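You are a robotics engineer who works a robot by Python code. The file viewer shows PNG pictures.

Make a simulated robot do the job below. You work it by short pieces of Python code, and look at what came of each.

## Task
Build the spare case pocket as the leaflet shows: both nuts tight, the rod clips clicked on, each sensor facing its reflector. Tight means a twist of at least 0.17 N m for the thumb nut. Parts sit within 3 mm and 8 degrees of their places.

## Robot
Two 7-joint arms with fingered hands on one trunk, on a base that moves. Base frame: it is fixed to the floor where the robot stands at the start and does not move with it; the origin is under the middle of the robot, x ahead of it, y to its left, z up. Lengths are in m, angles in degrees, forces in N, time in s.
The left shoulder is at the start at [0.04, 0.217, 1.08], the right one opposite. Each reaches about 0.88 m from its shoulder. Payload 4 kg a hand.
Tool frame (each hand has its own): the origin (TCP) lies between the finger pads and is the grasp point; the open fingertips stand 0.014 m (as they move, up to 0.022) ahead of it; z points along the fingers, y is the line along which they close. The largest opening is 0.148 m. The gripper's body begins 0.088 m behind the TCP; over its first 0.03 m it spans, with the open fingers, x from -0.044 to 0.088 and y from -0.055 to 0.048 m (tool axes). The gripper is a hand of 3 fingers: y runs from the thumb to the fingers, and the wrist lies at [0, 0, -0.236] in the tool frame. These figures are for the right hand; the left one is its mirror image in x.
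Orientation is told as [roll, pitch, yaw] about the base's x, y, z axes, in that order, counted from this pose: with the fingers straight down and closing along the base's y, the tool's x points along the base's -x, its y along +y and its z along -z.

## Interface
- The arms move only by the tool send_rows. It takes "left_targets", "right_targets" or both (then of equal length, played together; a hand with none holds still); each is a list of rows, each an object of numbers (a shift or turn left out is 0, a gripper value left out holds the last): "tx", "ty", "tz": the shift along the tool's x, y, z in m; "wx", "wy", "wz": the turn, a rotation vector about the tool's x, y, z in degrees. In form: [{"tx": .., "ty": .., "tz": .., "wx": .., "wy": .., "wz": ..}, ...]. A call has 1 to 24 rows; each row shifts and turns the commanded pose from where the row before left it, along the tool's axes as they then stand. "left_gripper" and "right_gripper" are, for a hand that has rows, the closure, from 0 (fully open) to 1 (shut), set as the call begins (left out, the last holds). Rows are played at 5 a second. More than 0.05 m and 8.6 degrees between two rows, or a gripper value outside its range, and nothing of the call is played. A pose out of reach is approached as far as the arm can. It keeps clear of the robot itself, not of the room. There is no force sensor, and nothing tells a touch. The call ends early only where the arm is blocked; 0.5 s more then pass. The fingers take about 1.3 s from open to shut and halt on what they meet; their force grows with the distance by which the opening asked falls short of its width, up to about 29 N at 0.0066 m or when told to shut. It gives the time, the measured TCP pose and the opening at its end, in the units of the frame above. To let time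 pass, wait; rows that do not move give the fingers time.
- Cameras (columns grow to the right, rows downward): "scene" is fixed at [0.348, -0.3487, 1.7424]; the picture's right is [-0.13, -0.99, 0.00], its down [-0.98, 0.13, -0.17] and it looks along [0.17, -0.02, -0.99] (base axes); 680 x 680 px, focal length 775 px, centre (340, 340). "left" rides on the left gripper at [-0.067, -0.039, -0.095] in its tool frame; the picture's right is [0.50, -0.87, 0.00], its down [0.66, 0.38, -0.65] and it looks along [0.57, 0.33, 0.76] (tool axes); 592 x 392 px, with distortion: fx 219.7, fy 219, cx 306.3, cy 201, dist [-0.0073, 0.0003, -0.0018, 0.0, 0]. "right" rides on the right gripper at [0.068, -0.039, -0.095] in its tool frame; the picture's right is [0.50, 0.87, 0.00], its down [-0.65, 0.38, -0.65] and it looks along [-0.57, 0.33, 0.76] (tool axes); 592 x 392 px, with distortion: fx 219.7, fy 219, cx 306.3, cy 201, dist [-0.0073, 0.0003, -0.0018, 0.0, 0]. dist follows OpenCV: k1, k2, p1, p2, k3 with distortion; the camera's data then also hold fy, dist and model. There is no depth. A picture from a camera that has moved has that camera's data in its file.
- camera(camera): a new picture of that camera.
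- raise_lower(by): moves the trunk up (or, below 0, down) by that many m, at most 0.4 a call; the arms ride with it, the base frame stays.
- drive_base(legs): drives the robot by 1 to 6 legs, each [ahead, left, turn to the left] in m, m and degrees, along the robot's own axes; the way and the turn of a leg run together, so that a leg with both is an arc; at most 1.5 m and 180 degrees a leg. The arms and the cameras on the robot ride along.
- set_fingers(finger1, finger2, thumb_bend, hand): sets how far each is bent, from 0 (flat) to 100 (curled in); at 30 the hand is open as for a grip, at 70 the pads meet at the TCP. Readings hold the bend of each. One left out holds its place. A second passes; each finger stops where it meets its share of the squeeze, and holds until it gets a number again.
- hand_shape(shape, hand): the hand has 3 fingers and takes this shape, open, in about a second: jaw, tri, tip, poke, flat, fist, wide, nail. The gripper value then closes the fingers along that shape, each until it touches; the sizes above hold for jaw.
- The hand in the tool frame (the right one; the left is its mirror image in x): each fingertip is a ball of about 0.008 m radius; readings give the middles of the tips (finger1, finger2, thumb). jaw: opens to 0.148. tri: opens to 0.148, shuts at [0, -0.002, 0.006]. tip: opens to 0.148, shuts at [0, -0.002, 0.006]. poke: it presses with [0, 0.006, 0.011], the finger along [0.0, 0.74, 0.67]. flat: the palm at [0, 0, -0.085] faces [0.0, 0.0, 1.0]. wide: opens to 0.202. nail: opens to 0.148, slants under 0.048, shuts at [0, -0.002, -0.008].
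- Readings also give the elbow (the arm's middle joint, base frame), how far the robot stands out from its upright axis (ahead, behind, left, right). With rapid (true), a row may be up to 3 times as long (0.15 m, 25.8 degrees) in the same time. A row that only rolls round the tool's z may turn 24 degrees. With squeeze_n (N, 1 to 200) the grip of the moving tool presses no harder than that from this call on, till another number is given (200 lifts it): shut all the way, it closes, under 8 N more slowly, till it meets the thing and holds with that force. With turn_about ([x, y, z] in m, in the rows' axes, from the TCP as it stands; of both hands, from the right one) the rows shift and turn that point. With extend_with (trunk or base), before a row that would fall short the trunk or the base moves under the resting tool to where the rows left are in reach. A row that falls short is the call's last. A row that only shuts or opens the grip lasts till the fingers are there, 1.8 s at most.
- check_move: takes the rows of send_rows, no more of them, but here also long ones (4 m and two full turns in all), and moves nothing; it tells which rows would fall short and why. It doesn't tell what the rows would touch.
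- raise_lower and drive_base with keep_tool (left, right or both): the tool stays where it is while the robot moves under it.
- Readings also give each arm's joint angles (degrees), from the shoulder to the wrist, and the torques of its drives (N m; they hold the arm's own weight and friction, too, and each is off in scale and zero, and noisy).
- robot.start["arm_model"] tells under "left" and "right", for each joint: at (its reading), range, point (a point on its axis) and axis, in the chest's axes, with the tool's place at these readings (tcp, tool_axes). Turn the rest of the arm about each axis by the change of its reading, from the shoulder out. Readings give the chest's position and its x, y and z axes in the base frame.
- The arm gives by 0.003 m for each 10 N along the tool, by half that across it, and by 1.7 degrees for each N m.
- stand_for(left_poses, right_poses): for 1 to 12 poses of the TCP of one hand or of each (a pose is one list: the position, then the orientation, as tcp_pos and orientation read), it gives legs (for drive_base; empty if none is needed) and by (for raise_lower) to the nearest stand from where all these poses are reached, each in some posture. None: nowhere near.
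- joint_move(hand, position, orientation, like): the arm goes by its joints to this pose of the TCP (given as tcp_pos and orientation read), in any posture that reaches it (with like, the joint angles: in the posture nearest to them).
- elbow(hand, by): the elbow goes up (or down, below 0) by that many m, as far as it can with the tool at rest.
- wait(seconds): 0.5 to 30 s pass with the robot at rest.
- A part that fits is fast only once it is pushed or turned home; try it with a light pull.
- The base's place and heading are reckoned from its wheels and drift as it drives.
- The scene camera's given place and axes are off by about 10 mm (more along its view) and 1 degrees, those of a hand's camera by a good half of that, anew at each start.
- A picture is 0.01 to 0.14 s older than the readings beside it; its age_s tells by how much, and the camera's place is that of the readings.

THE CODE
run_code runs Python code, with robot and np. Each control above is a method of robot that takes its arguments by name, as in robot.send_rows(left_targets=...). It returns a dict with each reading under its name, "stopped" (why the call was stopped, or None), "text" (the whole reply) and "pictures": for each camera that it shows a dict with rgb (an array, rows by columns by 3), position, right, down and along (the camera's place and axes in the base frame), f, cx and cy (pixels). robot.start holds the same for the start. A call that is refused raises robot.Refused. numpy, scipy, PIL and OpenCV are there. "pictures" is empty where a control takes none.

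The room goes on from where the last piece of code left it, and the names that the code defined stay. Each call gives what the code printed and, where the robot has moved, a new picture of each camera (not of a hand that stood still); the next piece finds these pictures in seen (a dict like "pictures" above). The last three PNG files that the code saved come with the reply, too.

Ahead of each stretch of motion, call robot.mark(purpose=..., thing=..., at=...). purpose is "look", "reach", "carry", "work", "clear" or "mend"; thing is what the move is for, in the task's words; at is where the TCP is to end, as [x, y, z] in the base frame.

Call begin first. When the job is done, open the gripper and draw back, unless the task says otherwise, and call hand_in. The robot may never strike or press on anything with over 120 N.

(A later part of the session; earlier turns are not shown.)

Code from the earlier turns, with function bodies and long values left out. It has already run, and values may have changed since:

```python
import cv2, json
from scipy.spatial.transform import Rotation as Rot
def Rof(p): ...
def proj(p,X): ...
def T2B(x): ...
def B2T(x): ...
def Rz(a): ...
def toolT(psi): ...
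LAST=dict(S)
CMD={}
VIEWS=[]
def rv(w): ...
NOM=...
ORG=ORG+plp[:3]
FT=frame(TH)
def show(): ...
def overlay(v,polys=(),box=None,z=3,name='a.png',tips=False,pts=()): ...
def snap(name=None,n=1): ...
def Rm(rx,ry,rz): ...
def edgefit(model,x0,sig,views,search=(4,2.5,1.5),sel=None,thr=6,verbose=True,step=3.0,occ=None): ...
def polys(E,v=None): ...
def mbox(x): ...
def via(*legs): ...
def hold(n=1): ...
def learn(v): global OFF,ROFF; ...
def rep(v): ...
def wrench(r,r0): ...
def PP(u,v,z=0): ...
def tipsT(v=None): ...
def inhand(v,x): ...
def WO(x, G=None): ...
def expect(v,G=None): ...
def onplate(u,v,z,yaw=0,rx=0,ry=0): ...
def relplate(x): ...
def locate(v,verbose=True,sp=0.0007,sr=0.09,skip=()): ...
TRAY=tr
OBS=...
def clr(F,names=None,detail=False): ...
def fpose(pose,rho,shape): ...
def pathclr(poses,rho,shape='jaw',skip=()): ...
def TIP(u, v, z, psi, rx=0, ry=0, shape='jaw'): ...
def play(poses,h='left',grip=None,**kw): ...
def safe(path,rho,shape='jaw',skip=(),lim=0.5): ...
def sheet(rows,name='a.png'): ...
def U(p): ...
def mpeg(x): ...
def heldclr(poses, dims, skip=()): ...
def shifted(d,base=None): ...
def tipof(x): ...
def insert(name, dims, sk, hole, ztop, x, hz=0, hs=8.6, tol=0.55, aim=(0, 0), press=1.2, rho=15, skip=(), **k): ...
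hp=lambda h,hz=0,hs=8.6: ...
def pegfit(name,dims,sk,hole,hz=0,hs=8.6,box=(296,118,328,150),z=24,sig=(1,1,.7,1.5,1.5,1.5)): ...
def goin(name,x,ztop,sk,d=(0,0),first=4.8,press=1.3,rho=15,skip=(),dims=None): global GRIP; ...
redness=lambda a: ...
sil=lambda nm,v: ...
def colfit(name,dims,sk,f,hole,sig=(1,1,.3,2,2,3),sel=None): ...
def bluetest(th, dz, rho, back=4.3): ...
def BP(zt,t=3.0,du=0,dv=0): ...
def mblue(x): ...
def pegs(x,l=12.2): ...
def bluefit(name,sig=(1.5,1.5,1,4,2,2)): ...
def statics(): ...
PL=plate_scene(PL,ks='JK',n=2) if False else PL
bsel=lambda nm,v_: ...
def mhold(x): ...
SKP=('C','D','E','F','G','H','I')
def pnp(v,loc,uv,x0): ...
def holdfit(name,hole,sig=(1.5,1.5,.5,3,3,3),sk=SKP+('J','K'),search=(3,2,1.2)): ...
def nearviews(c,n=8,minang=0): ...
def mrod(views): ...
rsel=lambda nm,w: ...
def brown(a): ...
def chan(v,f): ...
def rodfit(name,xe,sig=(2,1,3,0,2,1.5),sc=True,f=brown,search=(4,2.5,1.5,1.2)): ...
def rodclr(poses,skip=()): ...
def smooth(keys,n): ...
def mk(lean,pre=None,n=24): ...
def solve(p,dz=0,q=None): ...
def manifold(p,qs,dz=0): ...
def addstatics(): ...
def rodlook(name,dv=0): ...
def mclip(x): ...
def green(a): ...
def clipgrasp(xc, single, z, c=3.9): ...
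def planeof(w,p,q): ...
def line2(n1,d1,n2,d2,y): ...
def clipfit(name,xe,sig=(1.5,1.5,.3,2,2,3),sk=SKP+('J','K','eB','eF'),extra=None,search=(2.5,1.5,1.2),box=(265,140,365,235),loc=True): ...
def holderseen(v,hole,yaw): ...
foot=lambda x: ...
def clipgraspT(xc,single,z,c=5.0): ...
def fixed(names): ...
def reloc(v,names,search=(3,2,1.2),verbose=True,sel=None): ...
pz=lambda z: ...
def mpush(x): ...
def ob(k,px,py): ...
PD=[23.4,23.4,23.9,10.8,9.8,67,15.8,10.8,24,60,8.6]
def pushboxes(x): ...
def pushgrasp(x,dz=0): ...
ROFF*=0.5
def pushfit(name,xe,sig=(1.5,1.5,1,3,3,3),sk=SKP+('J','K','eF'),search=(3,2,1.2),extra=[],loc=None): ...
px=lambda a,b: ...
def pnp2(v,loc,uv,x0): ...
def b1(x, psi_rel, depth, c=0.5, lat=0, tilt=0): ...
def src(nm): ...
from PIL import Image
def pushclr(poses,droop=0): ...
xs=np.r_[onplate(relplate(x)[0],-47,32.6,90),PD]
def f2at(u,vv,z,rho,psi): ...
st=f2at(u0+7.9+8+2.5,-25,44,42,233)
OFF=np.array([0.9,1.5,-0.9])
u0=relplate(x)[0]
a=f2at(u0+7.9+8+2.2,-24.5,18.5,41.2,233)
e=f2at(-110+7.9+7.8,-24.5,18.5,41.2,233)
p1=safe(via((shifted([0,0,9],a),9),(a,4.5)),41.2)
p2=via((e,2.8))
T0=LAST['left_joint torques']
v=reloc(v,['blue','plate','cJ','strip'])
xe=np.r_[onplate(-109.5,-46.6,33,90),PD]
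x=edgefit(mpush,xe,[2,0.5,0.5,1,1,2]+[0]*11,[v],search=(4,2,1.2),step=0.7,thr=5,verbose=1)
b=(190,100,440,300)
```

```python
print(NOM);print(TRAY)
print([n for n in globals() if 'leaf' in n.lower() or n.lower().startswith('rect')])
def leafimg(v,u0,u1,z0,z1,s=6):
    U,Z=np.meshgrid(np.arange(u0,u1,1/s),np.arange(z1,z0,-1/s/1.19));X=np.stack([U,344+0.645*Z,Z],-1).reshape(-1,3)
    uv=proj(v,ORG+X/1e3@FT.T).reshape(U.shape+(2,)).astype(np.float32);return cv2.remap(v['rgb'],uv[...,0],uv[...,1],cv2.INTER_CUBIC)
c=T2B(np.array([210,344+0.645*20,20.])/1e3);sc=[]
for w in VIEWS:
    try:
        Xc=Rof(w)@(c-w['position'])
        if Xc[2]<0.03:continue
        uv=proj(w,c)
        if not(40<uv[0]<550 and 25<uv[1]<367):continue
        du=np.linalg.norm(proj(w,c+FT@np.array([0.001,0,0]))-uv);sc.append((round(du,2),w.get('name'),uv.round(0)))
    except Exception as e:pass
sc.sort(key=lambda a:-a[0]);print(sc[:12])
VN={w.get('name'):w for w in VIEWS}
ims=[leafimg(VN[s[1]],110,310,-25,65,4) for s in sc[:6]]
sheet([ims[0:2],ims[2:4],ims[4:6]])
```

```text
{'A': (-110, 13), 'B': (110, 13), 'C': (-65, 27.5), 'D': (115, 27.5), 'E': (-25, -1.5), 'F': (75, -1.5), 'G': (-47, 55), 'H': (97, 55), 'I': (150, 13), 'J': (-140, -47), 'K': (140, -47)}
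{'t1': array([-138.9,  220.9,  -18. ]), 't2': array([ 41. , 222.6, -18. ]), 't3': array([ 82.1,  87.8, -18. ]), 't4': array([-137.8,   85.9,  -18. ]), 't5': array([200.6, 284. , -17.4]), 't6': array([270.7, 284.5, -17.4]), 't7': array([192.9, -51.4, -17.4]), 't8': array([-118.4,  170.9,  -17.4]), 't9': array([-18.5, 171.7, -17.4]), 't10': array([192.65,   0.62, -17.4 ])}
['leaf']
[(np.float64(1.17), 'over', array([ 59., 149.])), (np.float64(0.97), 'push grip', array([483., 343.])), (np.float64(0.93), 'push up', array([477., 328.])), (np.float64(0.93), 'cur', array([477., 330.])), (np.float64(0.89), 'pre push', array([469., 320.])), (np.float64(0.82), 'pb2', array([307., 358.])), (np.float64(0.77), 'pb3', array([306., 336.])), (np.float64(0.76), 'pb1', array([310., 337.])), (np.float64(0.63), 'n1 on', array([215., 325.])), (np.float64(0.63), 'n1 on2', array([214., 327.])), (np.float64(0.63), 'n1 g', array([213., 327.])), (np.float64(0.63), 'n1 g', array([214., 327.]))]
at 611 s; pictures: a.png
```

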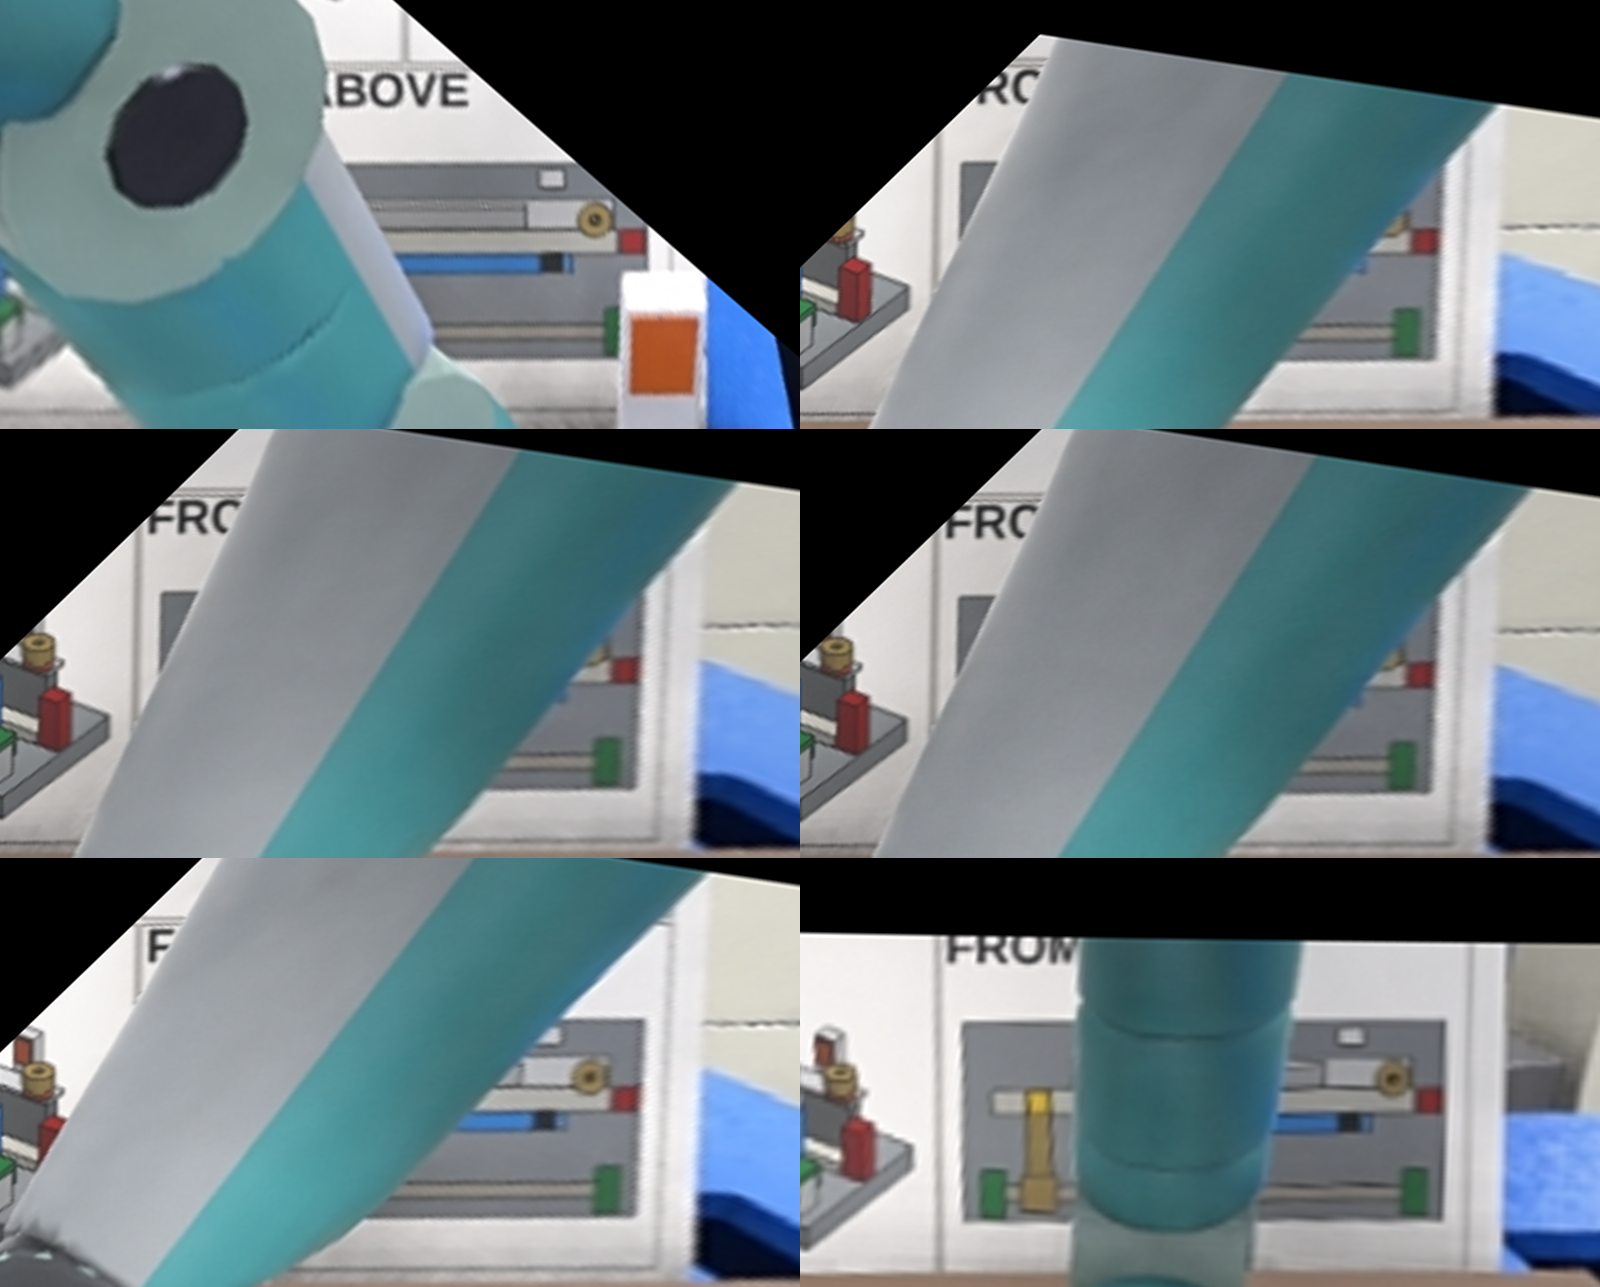

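```python
e2=shifted(Rz(PL[2])@np.array([-1.1,0,0]))
robot.mark(purpose='work',thing='pusher',at=[float(t) for t in e2[0]])
play([e2])
v=snap('pb8',2);v=reloc(v,['blue','plate','cJ','strip']);rep(v)
x=edgefit(mpush,x,[2,0.5,0.3,1,1,2]+[0]*11,[v],search=(2,1.2),step=0.7,thr=5,verbose=0);print(relplate(x));XP=x.copy()
OBS['pB'],OBS['pA']=pushboxes(np.r_[x[:3],0,0,x[5]])
print(OBS['yellow'],tipsT(v))
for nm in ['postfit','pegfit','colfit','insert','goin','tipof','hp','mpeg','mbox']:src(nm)
```

```text
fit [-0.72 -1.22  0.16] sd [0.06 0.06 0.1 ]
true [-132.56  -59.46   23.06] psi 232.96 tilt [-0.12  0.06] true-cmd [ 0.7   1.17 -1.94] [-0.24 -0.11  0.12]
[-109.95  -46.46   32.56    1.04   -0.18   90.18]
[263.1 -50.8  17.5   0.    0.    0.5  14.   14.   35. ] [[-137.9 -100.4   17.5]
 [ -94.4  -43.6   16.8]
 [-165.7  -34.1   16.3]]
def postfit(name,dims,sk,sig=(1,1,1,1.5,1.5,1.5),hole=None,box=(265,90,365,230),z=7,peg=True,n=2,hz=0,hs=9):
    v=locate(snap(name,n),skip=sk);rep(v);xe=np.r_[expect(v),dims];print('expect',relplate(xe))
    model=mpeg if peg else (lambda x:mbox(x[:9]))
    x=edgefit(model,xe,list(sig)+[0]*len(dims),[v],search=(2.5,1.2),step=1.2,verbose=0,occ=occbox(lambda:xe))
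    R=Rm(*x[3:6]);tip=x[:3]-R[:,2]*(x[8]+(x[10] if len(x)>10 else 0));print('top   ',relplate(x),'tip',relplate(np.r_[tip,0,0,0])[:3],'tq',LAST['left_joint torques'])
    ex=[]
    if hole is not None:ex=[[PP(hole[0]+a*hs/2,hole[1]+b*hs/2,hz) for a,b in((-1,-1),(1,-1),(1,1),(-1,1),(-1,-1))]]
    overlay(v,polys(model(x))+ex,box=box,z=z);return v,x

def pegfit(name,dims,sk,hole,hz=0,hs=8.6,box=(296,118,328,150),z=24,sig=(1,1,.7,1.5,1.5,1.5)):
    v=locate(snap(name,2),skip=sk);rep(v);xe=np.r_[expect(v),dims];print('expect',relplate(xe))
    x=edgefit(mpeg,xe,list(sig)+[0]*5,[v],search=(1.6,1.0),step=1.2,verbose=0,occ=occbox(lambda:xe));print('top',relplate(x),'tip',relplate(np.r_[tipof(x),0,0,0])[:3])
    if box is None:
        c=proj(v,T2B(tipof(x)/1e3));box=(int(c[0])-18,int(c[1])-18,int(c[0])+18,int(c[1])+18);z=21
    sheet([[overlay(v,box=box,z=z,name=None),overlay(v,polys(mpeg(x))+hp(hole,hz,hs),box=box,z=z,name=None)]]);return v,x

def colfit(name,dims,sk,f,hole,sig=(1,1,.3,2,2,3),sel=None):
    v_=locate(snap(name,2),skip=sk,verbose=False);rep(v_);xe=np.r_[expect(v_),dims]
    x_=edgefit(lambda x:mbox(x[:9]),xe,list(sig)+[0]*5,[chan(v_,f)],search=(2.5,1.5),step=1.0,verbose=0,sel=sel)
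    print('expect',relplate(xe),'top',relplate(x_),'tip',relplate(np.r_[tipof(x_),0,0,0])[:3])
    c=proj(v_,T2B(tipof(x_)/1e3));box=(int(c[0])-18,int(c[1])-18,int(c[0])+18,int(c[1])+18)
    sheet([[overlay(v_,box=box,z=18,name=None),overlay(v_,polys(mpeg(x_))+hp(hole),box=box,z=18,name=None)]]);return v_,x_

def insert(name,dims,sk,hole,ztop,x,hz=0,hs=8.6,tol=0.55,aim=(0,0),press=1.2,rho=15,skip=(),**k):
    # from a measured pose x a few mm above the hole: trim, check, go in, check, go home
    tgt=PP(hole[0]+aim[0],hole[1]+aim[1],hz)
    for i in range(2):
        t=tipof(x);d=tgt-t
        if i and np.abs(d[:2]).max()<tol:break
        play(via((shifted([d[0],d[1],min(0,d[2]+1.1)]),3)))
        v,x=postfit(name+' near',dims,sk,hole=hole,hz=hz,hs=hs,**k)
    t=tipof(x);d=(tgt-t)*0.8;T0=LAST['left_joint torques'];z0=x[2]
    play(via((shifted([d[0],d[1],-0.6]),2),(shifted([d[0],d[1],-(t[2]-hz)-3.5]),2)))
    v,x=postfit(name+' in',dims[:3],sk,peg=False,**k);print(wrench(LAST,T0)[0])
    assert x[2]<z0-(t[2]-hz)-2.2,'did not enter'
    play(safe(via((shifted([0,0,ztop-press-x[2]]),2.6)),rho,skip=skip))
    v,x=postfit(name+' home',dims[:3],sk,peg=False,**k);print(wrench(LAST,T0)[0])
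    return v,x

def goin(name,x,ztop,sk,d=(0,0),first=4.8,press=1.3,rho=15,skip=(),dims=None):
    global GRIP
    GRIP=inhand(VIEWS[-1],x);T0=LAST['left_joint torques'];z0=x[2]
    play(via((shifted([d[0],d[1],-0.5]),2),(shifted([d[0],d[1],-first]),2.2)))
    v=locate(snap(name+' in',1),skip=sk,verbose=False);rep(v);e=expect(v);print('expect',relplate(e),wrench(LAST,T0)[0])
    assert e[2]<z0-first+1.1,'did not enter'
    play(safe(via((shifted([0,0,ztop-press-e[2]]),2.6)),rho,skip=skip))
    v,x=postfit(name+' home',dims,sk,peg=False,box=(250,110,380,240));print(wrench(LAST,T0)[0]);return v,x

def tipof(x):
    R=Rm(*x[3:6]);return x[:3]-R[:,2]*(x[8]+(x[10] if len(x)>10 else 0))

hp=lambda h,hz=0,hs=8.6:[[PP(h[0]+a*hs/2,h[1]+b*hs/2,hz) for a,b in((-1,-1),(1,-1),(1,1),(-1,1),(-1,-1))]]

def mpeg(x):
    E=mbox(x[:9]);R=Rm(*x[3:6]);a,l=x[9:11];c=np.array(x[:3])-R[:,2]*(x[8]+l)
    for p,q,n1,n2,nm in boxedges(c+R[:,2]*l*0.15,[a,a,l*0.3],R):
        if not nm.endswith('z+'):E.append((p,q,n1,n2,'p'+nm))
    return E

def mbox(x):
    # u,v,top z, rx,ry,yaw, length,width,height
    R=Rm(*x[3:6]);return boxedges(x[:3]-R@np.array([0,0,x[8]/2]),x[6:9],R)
at 611 s; pictures: scene
```

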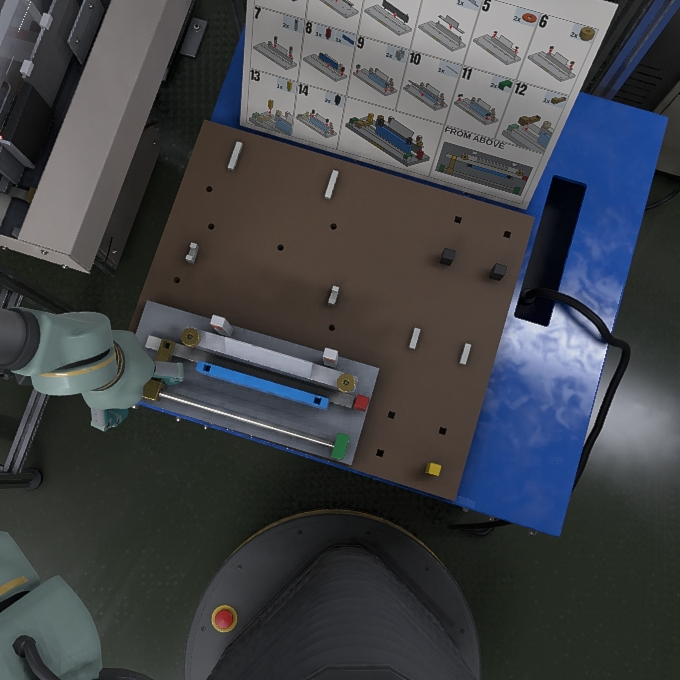

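```python
TK=lambda k:TIP(k[0],k[1],k[2],k[5],k[3],k[4])
def curk():
    c=CMD['left'];R=rv(np.radians(ROFF))@(FT.T@c[1]);P=B2T(c[0])*1e3+OFF+R[:,2]*5.6;y=R[:,1];psi=np.degrees(np.arctan2(-y[0],y[1]))%360
    w=np.degrees(Rot.from_matrix(R@toolT(psi).T).as_rotvec());return np.r_[P,w[:2],psi]
k0=curk();print(k0)
keys=[k0,k0+[2,0.5,14,0,0,0],k0+[8,-2,42,0,0,-1],np.r_[-60,-72,80,0,0,224],np.r_[120,-70,82,0,0,198],np.r_[235,-57,62,0,0,183],np.r_[263.1,-53.8,34,0,0,180.5]]
K=smooth(keys,21);path=[TK(k) for k in K]
print(np.round([np.linalg.norm(b[0]-a[0])*1e3 for a,b in zip([CMD['left']]+path[:-1],path)],0))
safe(path,41.2,skip=('pA','pB'));print(pathclr(path[:4],41.2))
```

```text
[-132.3582  -59.1251   18.5      -0.       -0.      233.    ]
[10. 14. 17. 14. 23. 27. 25. 26. 27. 28. 28. 28. 27. 27. 26. 24. 21. 17. 15. 14. 10.]
clear {'plate': 13.6, 'strip': 24.2, 'nutL': 22.1, 'blueP': 12.7, 'hJ': 13.3, 'rodP': 9.5, 'cJ': 10.0} rows 21 ['every row is in reach']
{'plate': 13.6, 'strip': 24.2, 'nutL': 22.1, 'blueP': 12.7, 'hJ': 13.3, 'rodP': 9.5, 'cJ': 10.0, 'pB': 2.8, 'pA': -0.8}
at 611 s; pictures: scene
```

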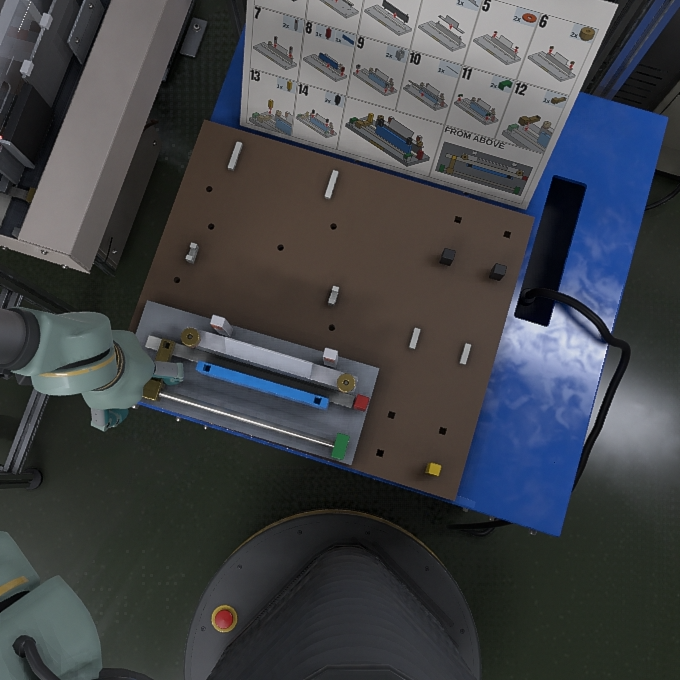

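```python
k1=k0+[2.5,0.3,2.5,0,0,0]
keys=[k1,k1+[1,0.3,13,0,0,0],k1+[6,-2,40,0,0,-1]]+keys[3:]
path=[TK(k1)]+[TK(k) for k in smooth(keys,21)]
safe(path,41.2,skip=('pA',))
robot.mark(purpose='reach',thing='yellow flag',at=[float(t) for t in path[-1][0]])
play(path);show();print(LAST['left_joint angles'])
v=locate(snap('fl0',2),skip=SKP+('J','K'));rep(v)
xy=edgefit(mbox,OBS['yellow'],[2,2,1,0,0,3,0.7,0.7,0],[v],search=(3,2,1.2),step=0.8,verbose=2)
b=(250,100,380,230)
sheet([[overlay(v,box=b,z=6,name=None),overlay(v,polys(mbox(xy)),box=b,z=6,name=None)]])
```

```text
clear {'plate': 12.8, 'strip': 23.8, 'nutL': 21.9, 'blueP': 10.7, 'hJ': 13.3, 'rodP': 9.6, 'cJ': 10.1, 'pB': 3.7} rows 22 ['every row is in reach']
shape jaw w 0.0671 bend [52.0, 52.0, 52.0] tips [[-35.9, 20.4, 5.7], [36.1, 20.7, 5.4], [0.3, -41.7, 6.7]]
[59.4, 37.2, -106.5, 114.0, -153.2, 84.1, 91.2]
fl0 {'t7': 0.04}  d [ 0.4  -0.6   0.11] sd [0.14 0.23 0.69]
true [262.49 -54.75  40.23] psi 180.37 tilt [0.02 0.11] true-cmd [ 0.29  0.55 -0.27] [-0.1  -0.07  0.03]
fit [262.7  -51.    17.61   0.     0.     0.59  13.31  13.33  35.  ] sd [0.34 0.16 0.6  0.   0.   0.48 0.14 0.11 0.  ]
  fl0:v-z+(16)-0.06 fl0:v+z-(16)0.09 fl0:v+z+(14)-0.26 fl0:u-z-(16)-0.03 fl0:u-z+(16)0.16 fl0:u+z+(16)0.06 fl0:u-v-(43)0.18 fl0:u-v+(43)0.61 fl0:u+v+(43)-0.03
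at 617 s; pictures: scene, left, a.png
```

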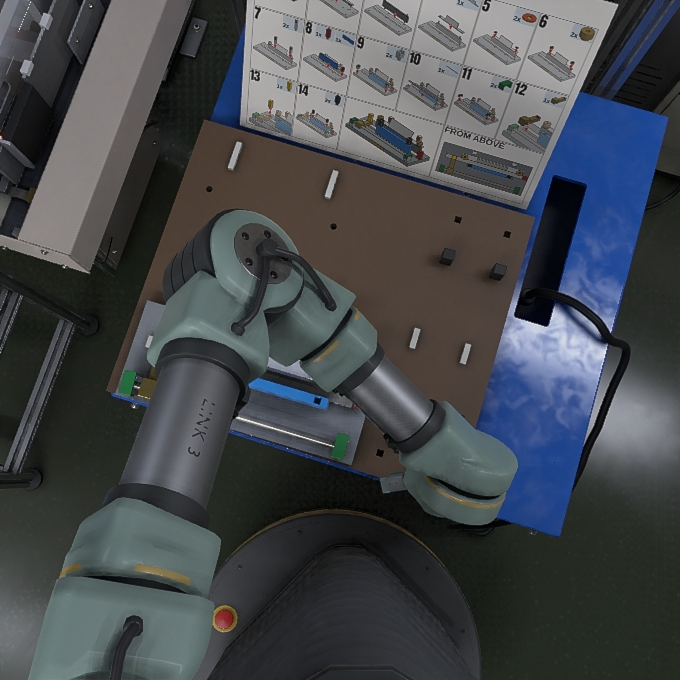

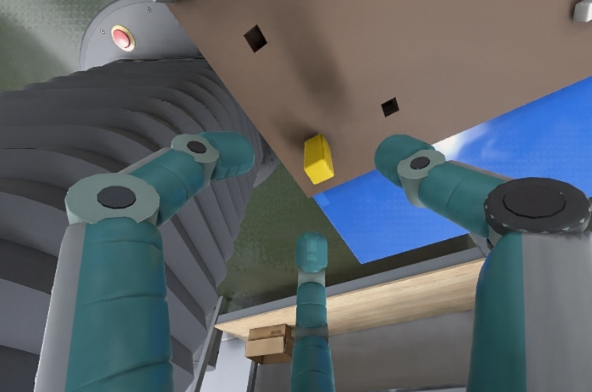

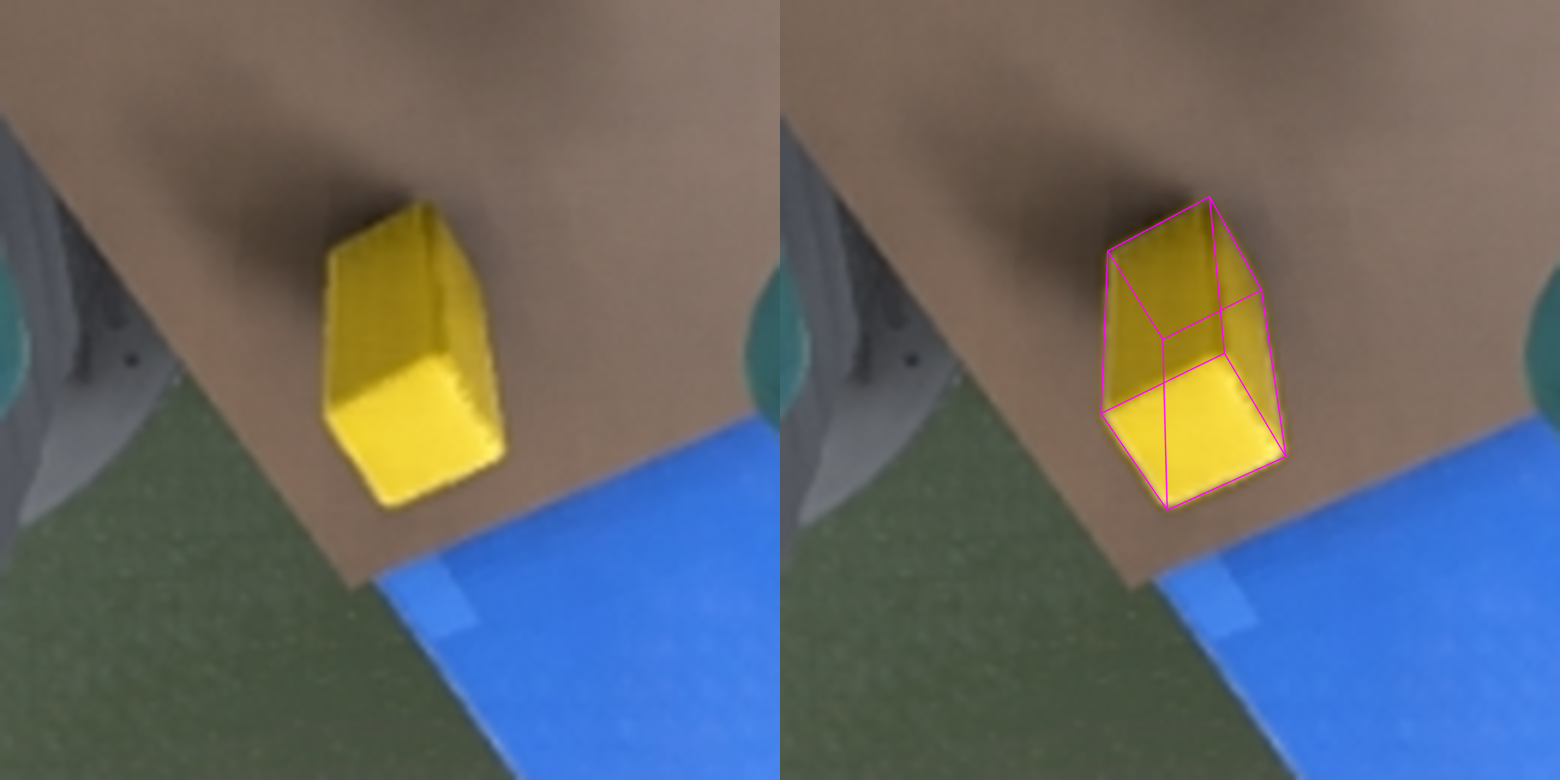

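```python
learn(v);OBS['yellow']=xy.copy()
gq=TIP(xy[0],xy[1]-2.3,17.6-7.5,180.6)
p=safe(via((shifted([0,0,11],gq),13),(gq,5.5)),24)
robot.mark(purpose='reach',thing='yellow flag',at=[float(t) for t in gq[0]])
play(p,grip=0.78);play(hold(1),grip=1.0,squeeze_n=10);show()
v=locate(snap('fl1',2),skip=SKP+('J','K'));rep(v)
x=edgefit(mbox,xy,[1,1,0.3,1.5,1.5,2,0,0,0],[v],search=(2.5,1.2),step=0.8,verbose=2)
b=(250,110,380,240)
sheet([[overlay(v,box=b,z=6,name=None),overlay(v,polys(mbox(x)),box=b,z=6,name=None)]]);print(inhand(v,x)[0],tipsT(v))
```

```text
clear {'yellow': 7.0} rows 4 ['every row is in reach']
shape jaw w 0.014 bend [67.0, 67.0, 66.0] tips [[-12.2, 7.2, 5.0], [13.4, 6.5, 5.1], [0.2, -13.3, 5.0]]
fl1 {'t7': 0.03}  d [-0.2  -0.4   0.12] sd [0.11 0.24 0.68]
true [262.86 -53.02  15.97] psi 180.30 tilt [ 0.03 -0.01] true-cmd [0.46 0.83 0.  ] [-0.07 -0.07 -0.26]
fit [264.19 -51.78  18.11  -0.55   0.74   1.03  13.31  13.33  35.  ] sd [0.2  0.2  0.27 0.39 0.19 0.77 0.   0.   0.  ]
  fl1:v+z-(14)-0.04 fl1:v+z+(5)-0.14 fl1:u-z-(16)0.14 fl1:u-z+(14)0.10 fl1:u+z+(5)-0.40 fl1:u-v-(1)0.15 fl1:u-v+(18)0.64
[ 1.3381 -1.2345 -2.1309] [[250.7 -60.3  11. ]
 [276.3 -59.4  10.9]
 [263.  -39.7  11. ]]
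at 620 s; pictures: scene, left, a.png
```

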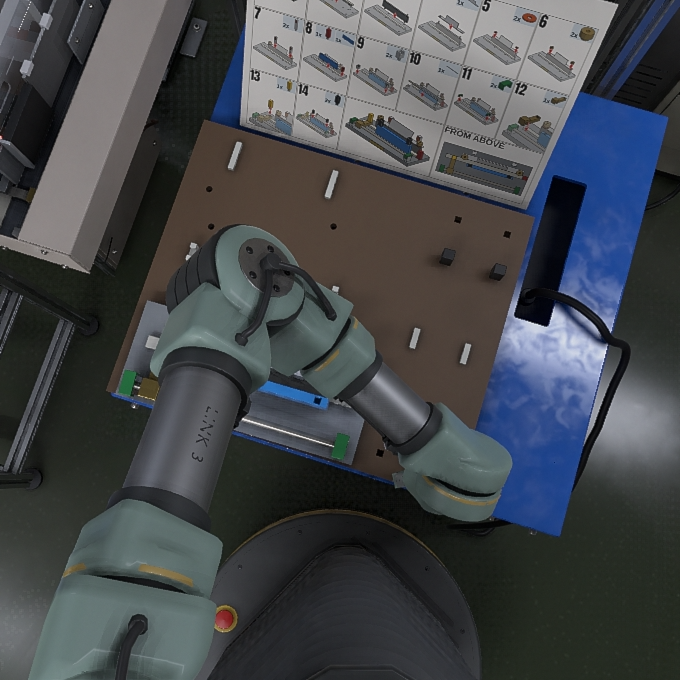

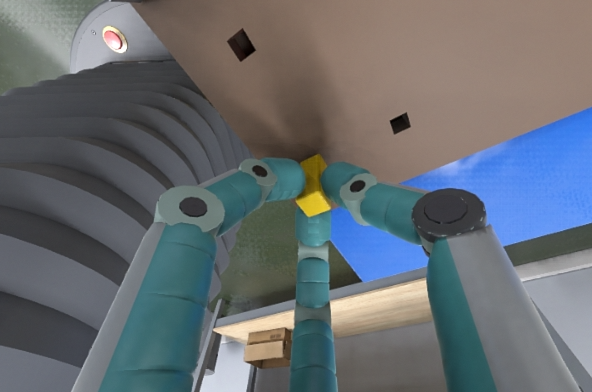

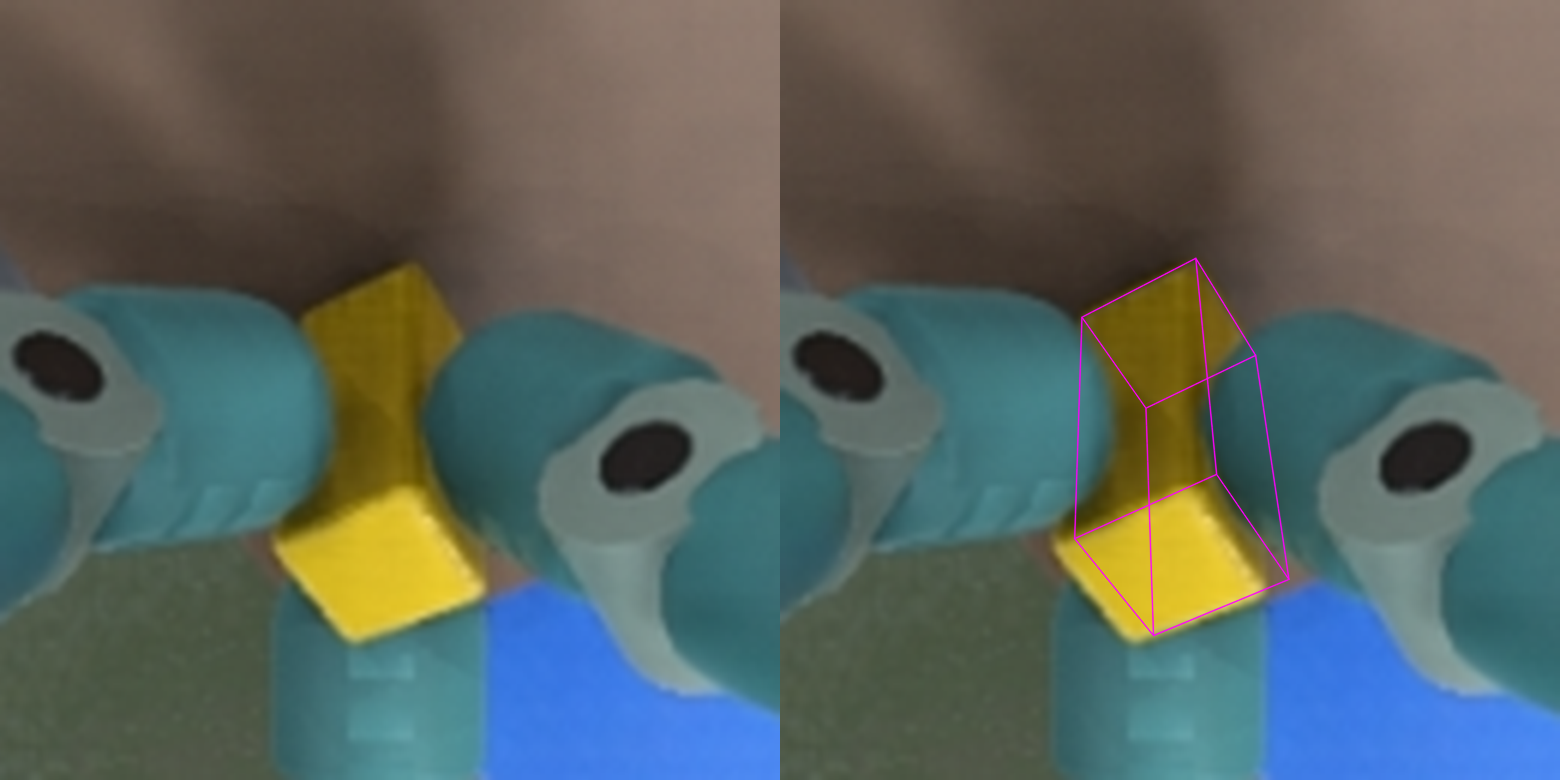

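```python
YD=[13.5,13.5,35]
loc=[(-6.7,6.7,0),(-6.7,-6.7,0),(6.7,-6.7,0),(6.7,6.7,0),(-6.7,6.7,-35),(-6.7,-6.7,-35)]
uv=np.array([(412,483),(272,545),(352,645),(488,590),(415,260),(302,318)])/6-.5+np.array(b[:2])
xp=pnp2(v,loc,uv,xy[:6])
x=edgefit(mbox,np.r_[xp,YD],[1,1,0.5,1.5,1.5,2,0,0,0],[v],search=(1.5,1),step=0.8,verbose=2)
sheet([[overlay(v,box=b,z=6,name=None),overlay(v,polys(mbox(x)),box=b,z=6,name=None)]]);print(inhand(v,x)[0],tipsT(v))
```

```text
pnp [263.23 -53.43  19.25   2.49  -0.34   1.77] 0.3
fit [263.41 -53.61  19.36   2.79   0.36   1.25  13.5   13.5   35.  ] sd [0.18 0.1  0.23 0.21 0.18 0.42 0.   0.   0.  ]
  fl1:v-z+(10)-0.04 fl1:v+z-(13)0.04 fl1:v+z+(16)0.03 fl1:u-z-(16)-0.01 fl1:u-z+(16)-0.07 fl1:u+z+(8)-0.01 fl1:u-v+(20)0.26 fl1:u+v+(7)-0.71
[ 0.5486  0.5881 -3.3818] [[250.7 -60.3  11. ]
 [276.3 -59.4  10.9]
 [263.  -39.7  11. ]]
at 620 s; pictures: a.png
```

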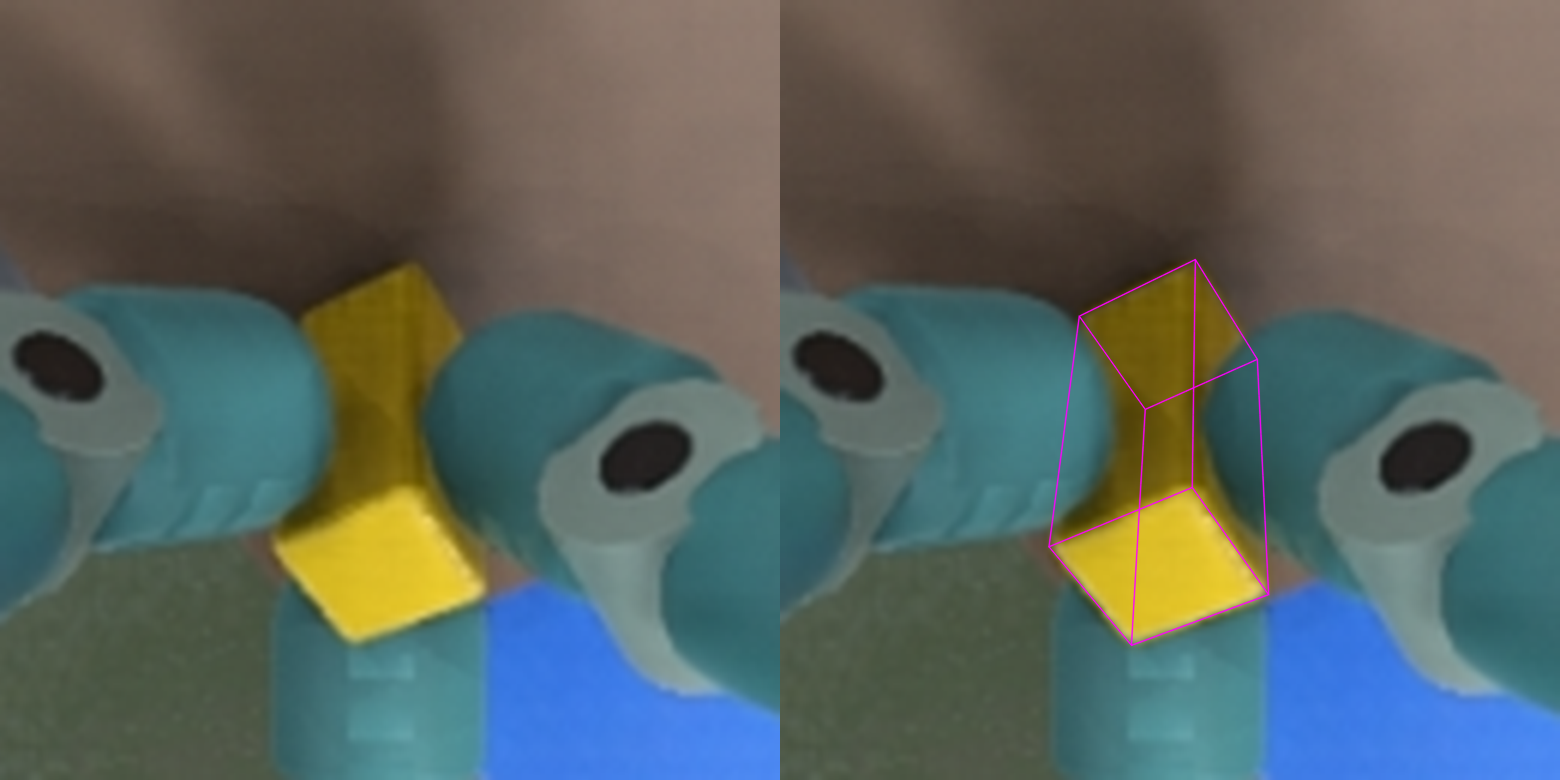

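```python
GRIP=inhand(v,x);OBS.pop('yellow');T0=LAST['left_joint torques']
t=shifted([0,0,26])
robot.mark(purpose='carry',thing='yellow flag',at=[float(a) for a in t[0]])
play(via((shifted([-0.3,0.7,4]),4),(shifted([-0.3,0.5,14]),5),(t,6)));show()
v=locate(snap('fl2',2),skip=SKP+('J','K'));rep(v);xe=np.r_[expect(v),YD]
x=edgefit(mbox,xe,[1.5,1.5,0.7,3,3,3,0,0,0],[v],search=(3,2,1),step=0.8,verbose=2);x=np.r_[x,8,12.2]
b=(265,120,365,230)
sheet([[overlay(v,box=b,z=8,name=None),overlay(v,polys(mpeg(x)),box=b,z=8,name=None)]]);print(inhand(v,x)[0],tipsT(v))
```

```text
shape jaw w 0.0137 bend [67.0, 67.0, 67.0] tips [[-12.2, 7.2, 5.0], [13.4, 6.5, 5.1], [0.2, -13.3, 5.0]]
fl2 {'t7': 0.01}  d [ 0.25  0.06 -0.02] sd [0.14 0.24 0.68]
true [262.66 -52.8   40.84] psi 180.37 tilt [ 0.12 -0.06] true-cmd [ 0.26  1.05 -1.14] [ 0.02 -0.13 -0.2 ]
fit [263.3  -53.74  43.92   2.76   0.12   0.99  13.5   13.5   35.  ] sd [0.2  0.1  0.24 0.17 0.19 0.43 0.   0.   0.  ]
  fl2:v-z+(8)0.03 fl2:v+z-(14)0.13 fl2:v+z+(16)0.12 fl2:u-z-(16)-0.01 fl2:u-z+(16)-0.06 fl2:u+z+(9)0.03 fl2:u-v+(12)0.24 fl2:u+v+(10)-0.45
[ 0.6293  0.9321 -3.0814] [[250.5 -60.1  35.8]
 [276.1 -59.2  35.7]
 [262.8 -39.5  35.9]]
at 622 s; pictures: scene, left, a.png
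```

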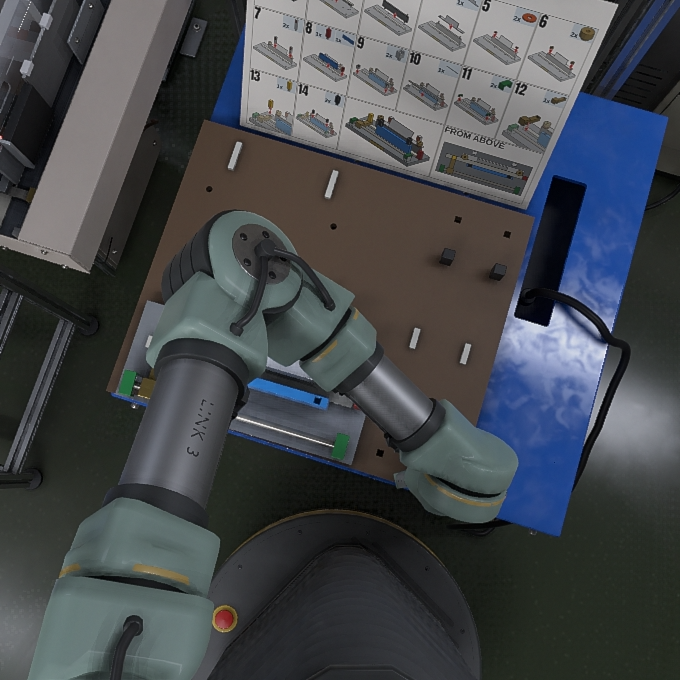

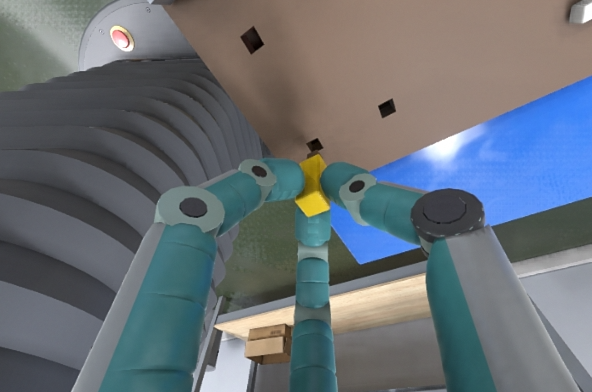

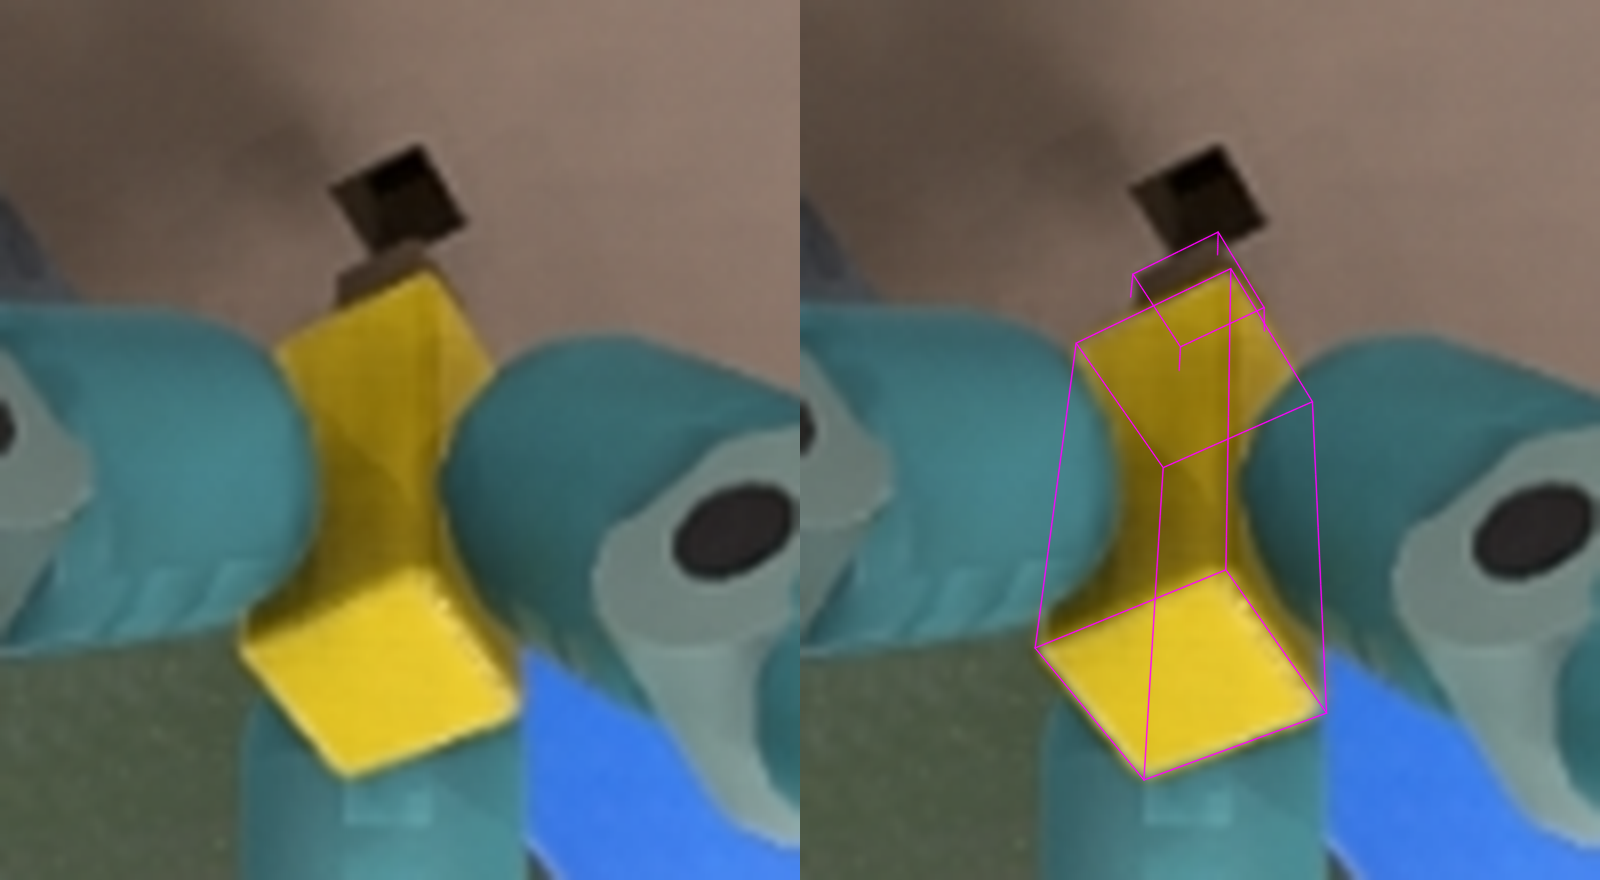

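```python
GRIP=inhand(v,x);YD5=[13.5,13.5,35,8,12.2];OFF=np.array([0.5,0.9,-1.0])
HP=XP[:3]+Rm(*XP[3:6])@np.array([60,0,-10.8]);print(HP,relplate(np.r_[HP,0,0,0]))
h1=np.r_[HP[0],HP[1],22.2+47.2+7,0,0,XP[5]-90]
x0=x[:6]
keys=[x0,np.r_[252,-52,80,2,0,1],np.r_[190,-50,112,1,0,1],np.r_[20,-48,118,0,0,1.3],np.r_[-88,-26,110,0,0,1.4],np.r_[h1[0]-1,h1[1]-4,92,0,0,h1[5]],h1]
path=[WO(k) for k in smooth(keys,21)]
print(np.round([np.linalg.norm(b[0]-a[0])*1e3 for a,b in zip([CMD['left']]+path[:-1],path)],0))
heldclr(path,[14,14,47.2]);safe(path,15)
print(clr(fpose(WO(np.r_[h1[:2],57,h1[3:]]),22,'jaw'),['nutL','guide','dark','pA','rG','mach'],True))
robot.mark(purpose='carry',thing='yellow flag',at=[float(a) for a in path[-1][0]])
play(path);show();print(LAST['left_joint angles'])
v=locate(snap('fl3',3),skip=SKP+('J','K'));rep(v)
Image.fromarray(v['rgb']).crop((200,40,440,260)).resize((1200,1100),Image.LANCZOS).save('a.png')
```

```text
[-110.2389   -5.3079   21.9467] [-110.34   13.57   21.95    0.      0.     -1.31]
[10. 13. 14. 17. 23. 25. 24. 25. 27. 28. 28. 28. 27. 27. 26. 23. 20. 18. 17. 11. 10.]
held {'nutL': 12.4, 'pA': 7.4}
clear {'dark': 22.0, 'guide': 19.0, 'nutL': 7.3} rows 21 ['every row is in reach']
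{'dark': [38.6, 11.2, 16.0], 'guide': [38.2, 10.6, 15.3], 'nutL': [37.9, 6.3, 16.6], 'rG': [79.9, 49.4, 46.4], 'mach': [93.4, 140.3, 102.2], 'pA': [21.4, 20.8, 22.0]}
shape jaw w 0.0143 bend [67.0, 67.0, 67.0] tips [[-12.1, 7.5, 5.6], [13.4, 6.5, 5.1], [0.0, -11.5, 4.8]]
[55.0, 90.2, -108.5, 110.2, -124.6, 48.9, 44.7]
fl3 {'t9': 1.31} eF(12)-1.00 eB(34)-0.03 eL(32)0.01 d [-0.02 -0.16 -1.2 ] sd [0.11 0.12 0.2 ]
true [-109.56   -4.58   73.18] psi 180.87 tilt [-2.39  0.12] true-cmd [ 1.8   0.84 -1.1 ] [0.16 0.31 0.02]
at 627 s; pictures: scene, left, a.png
```

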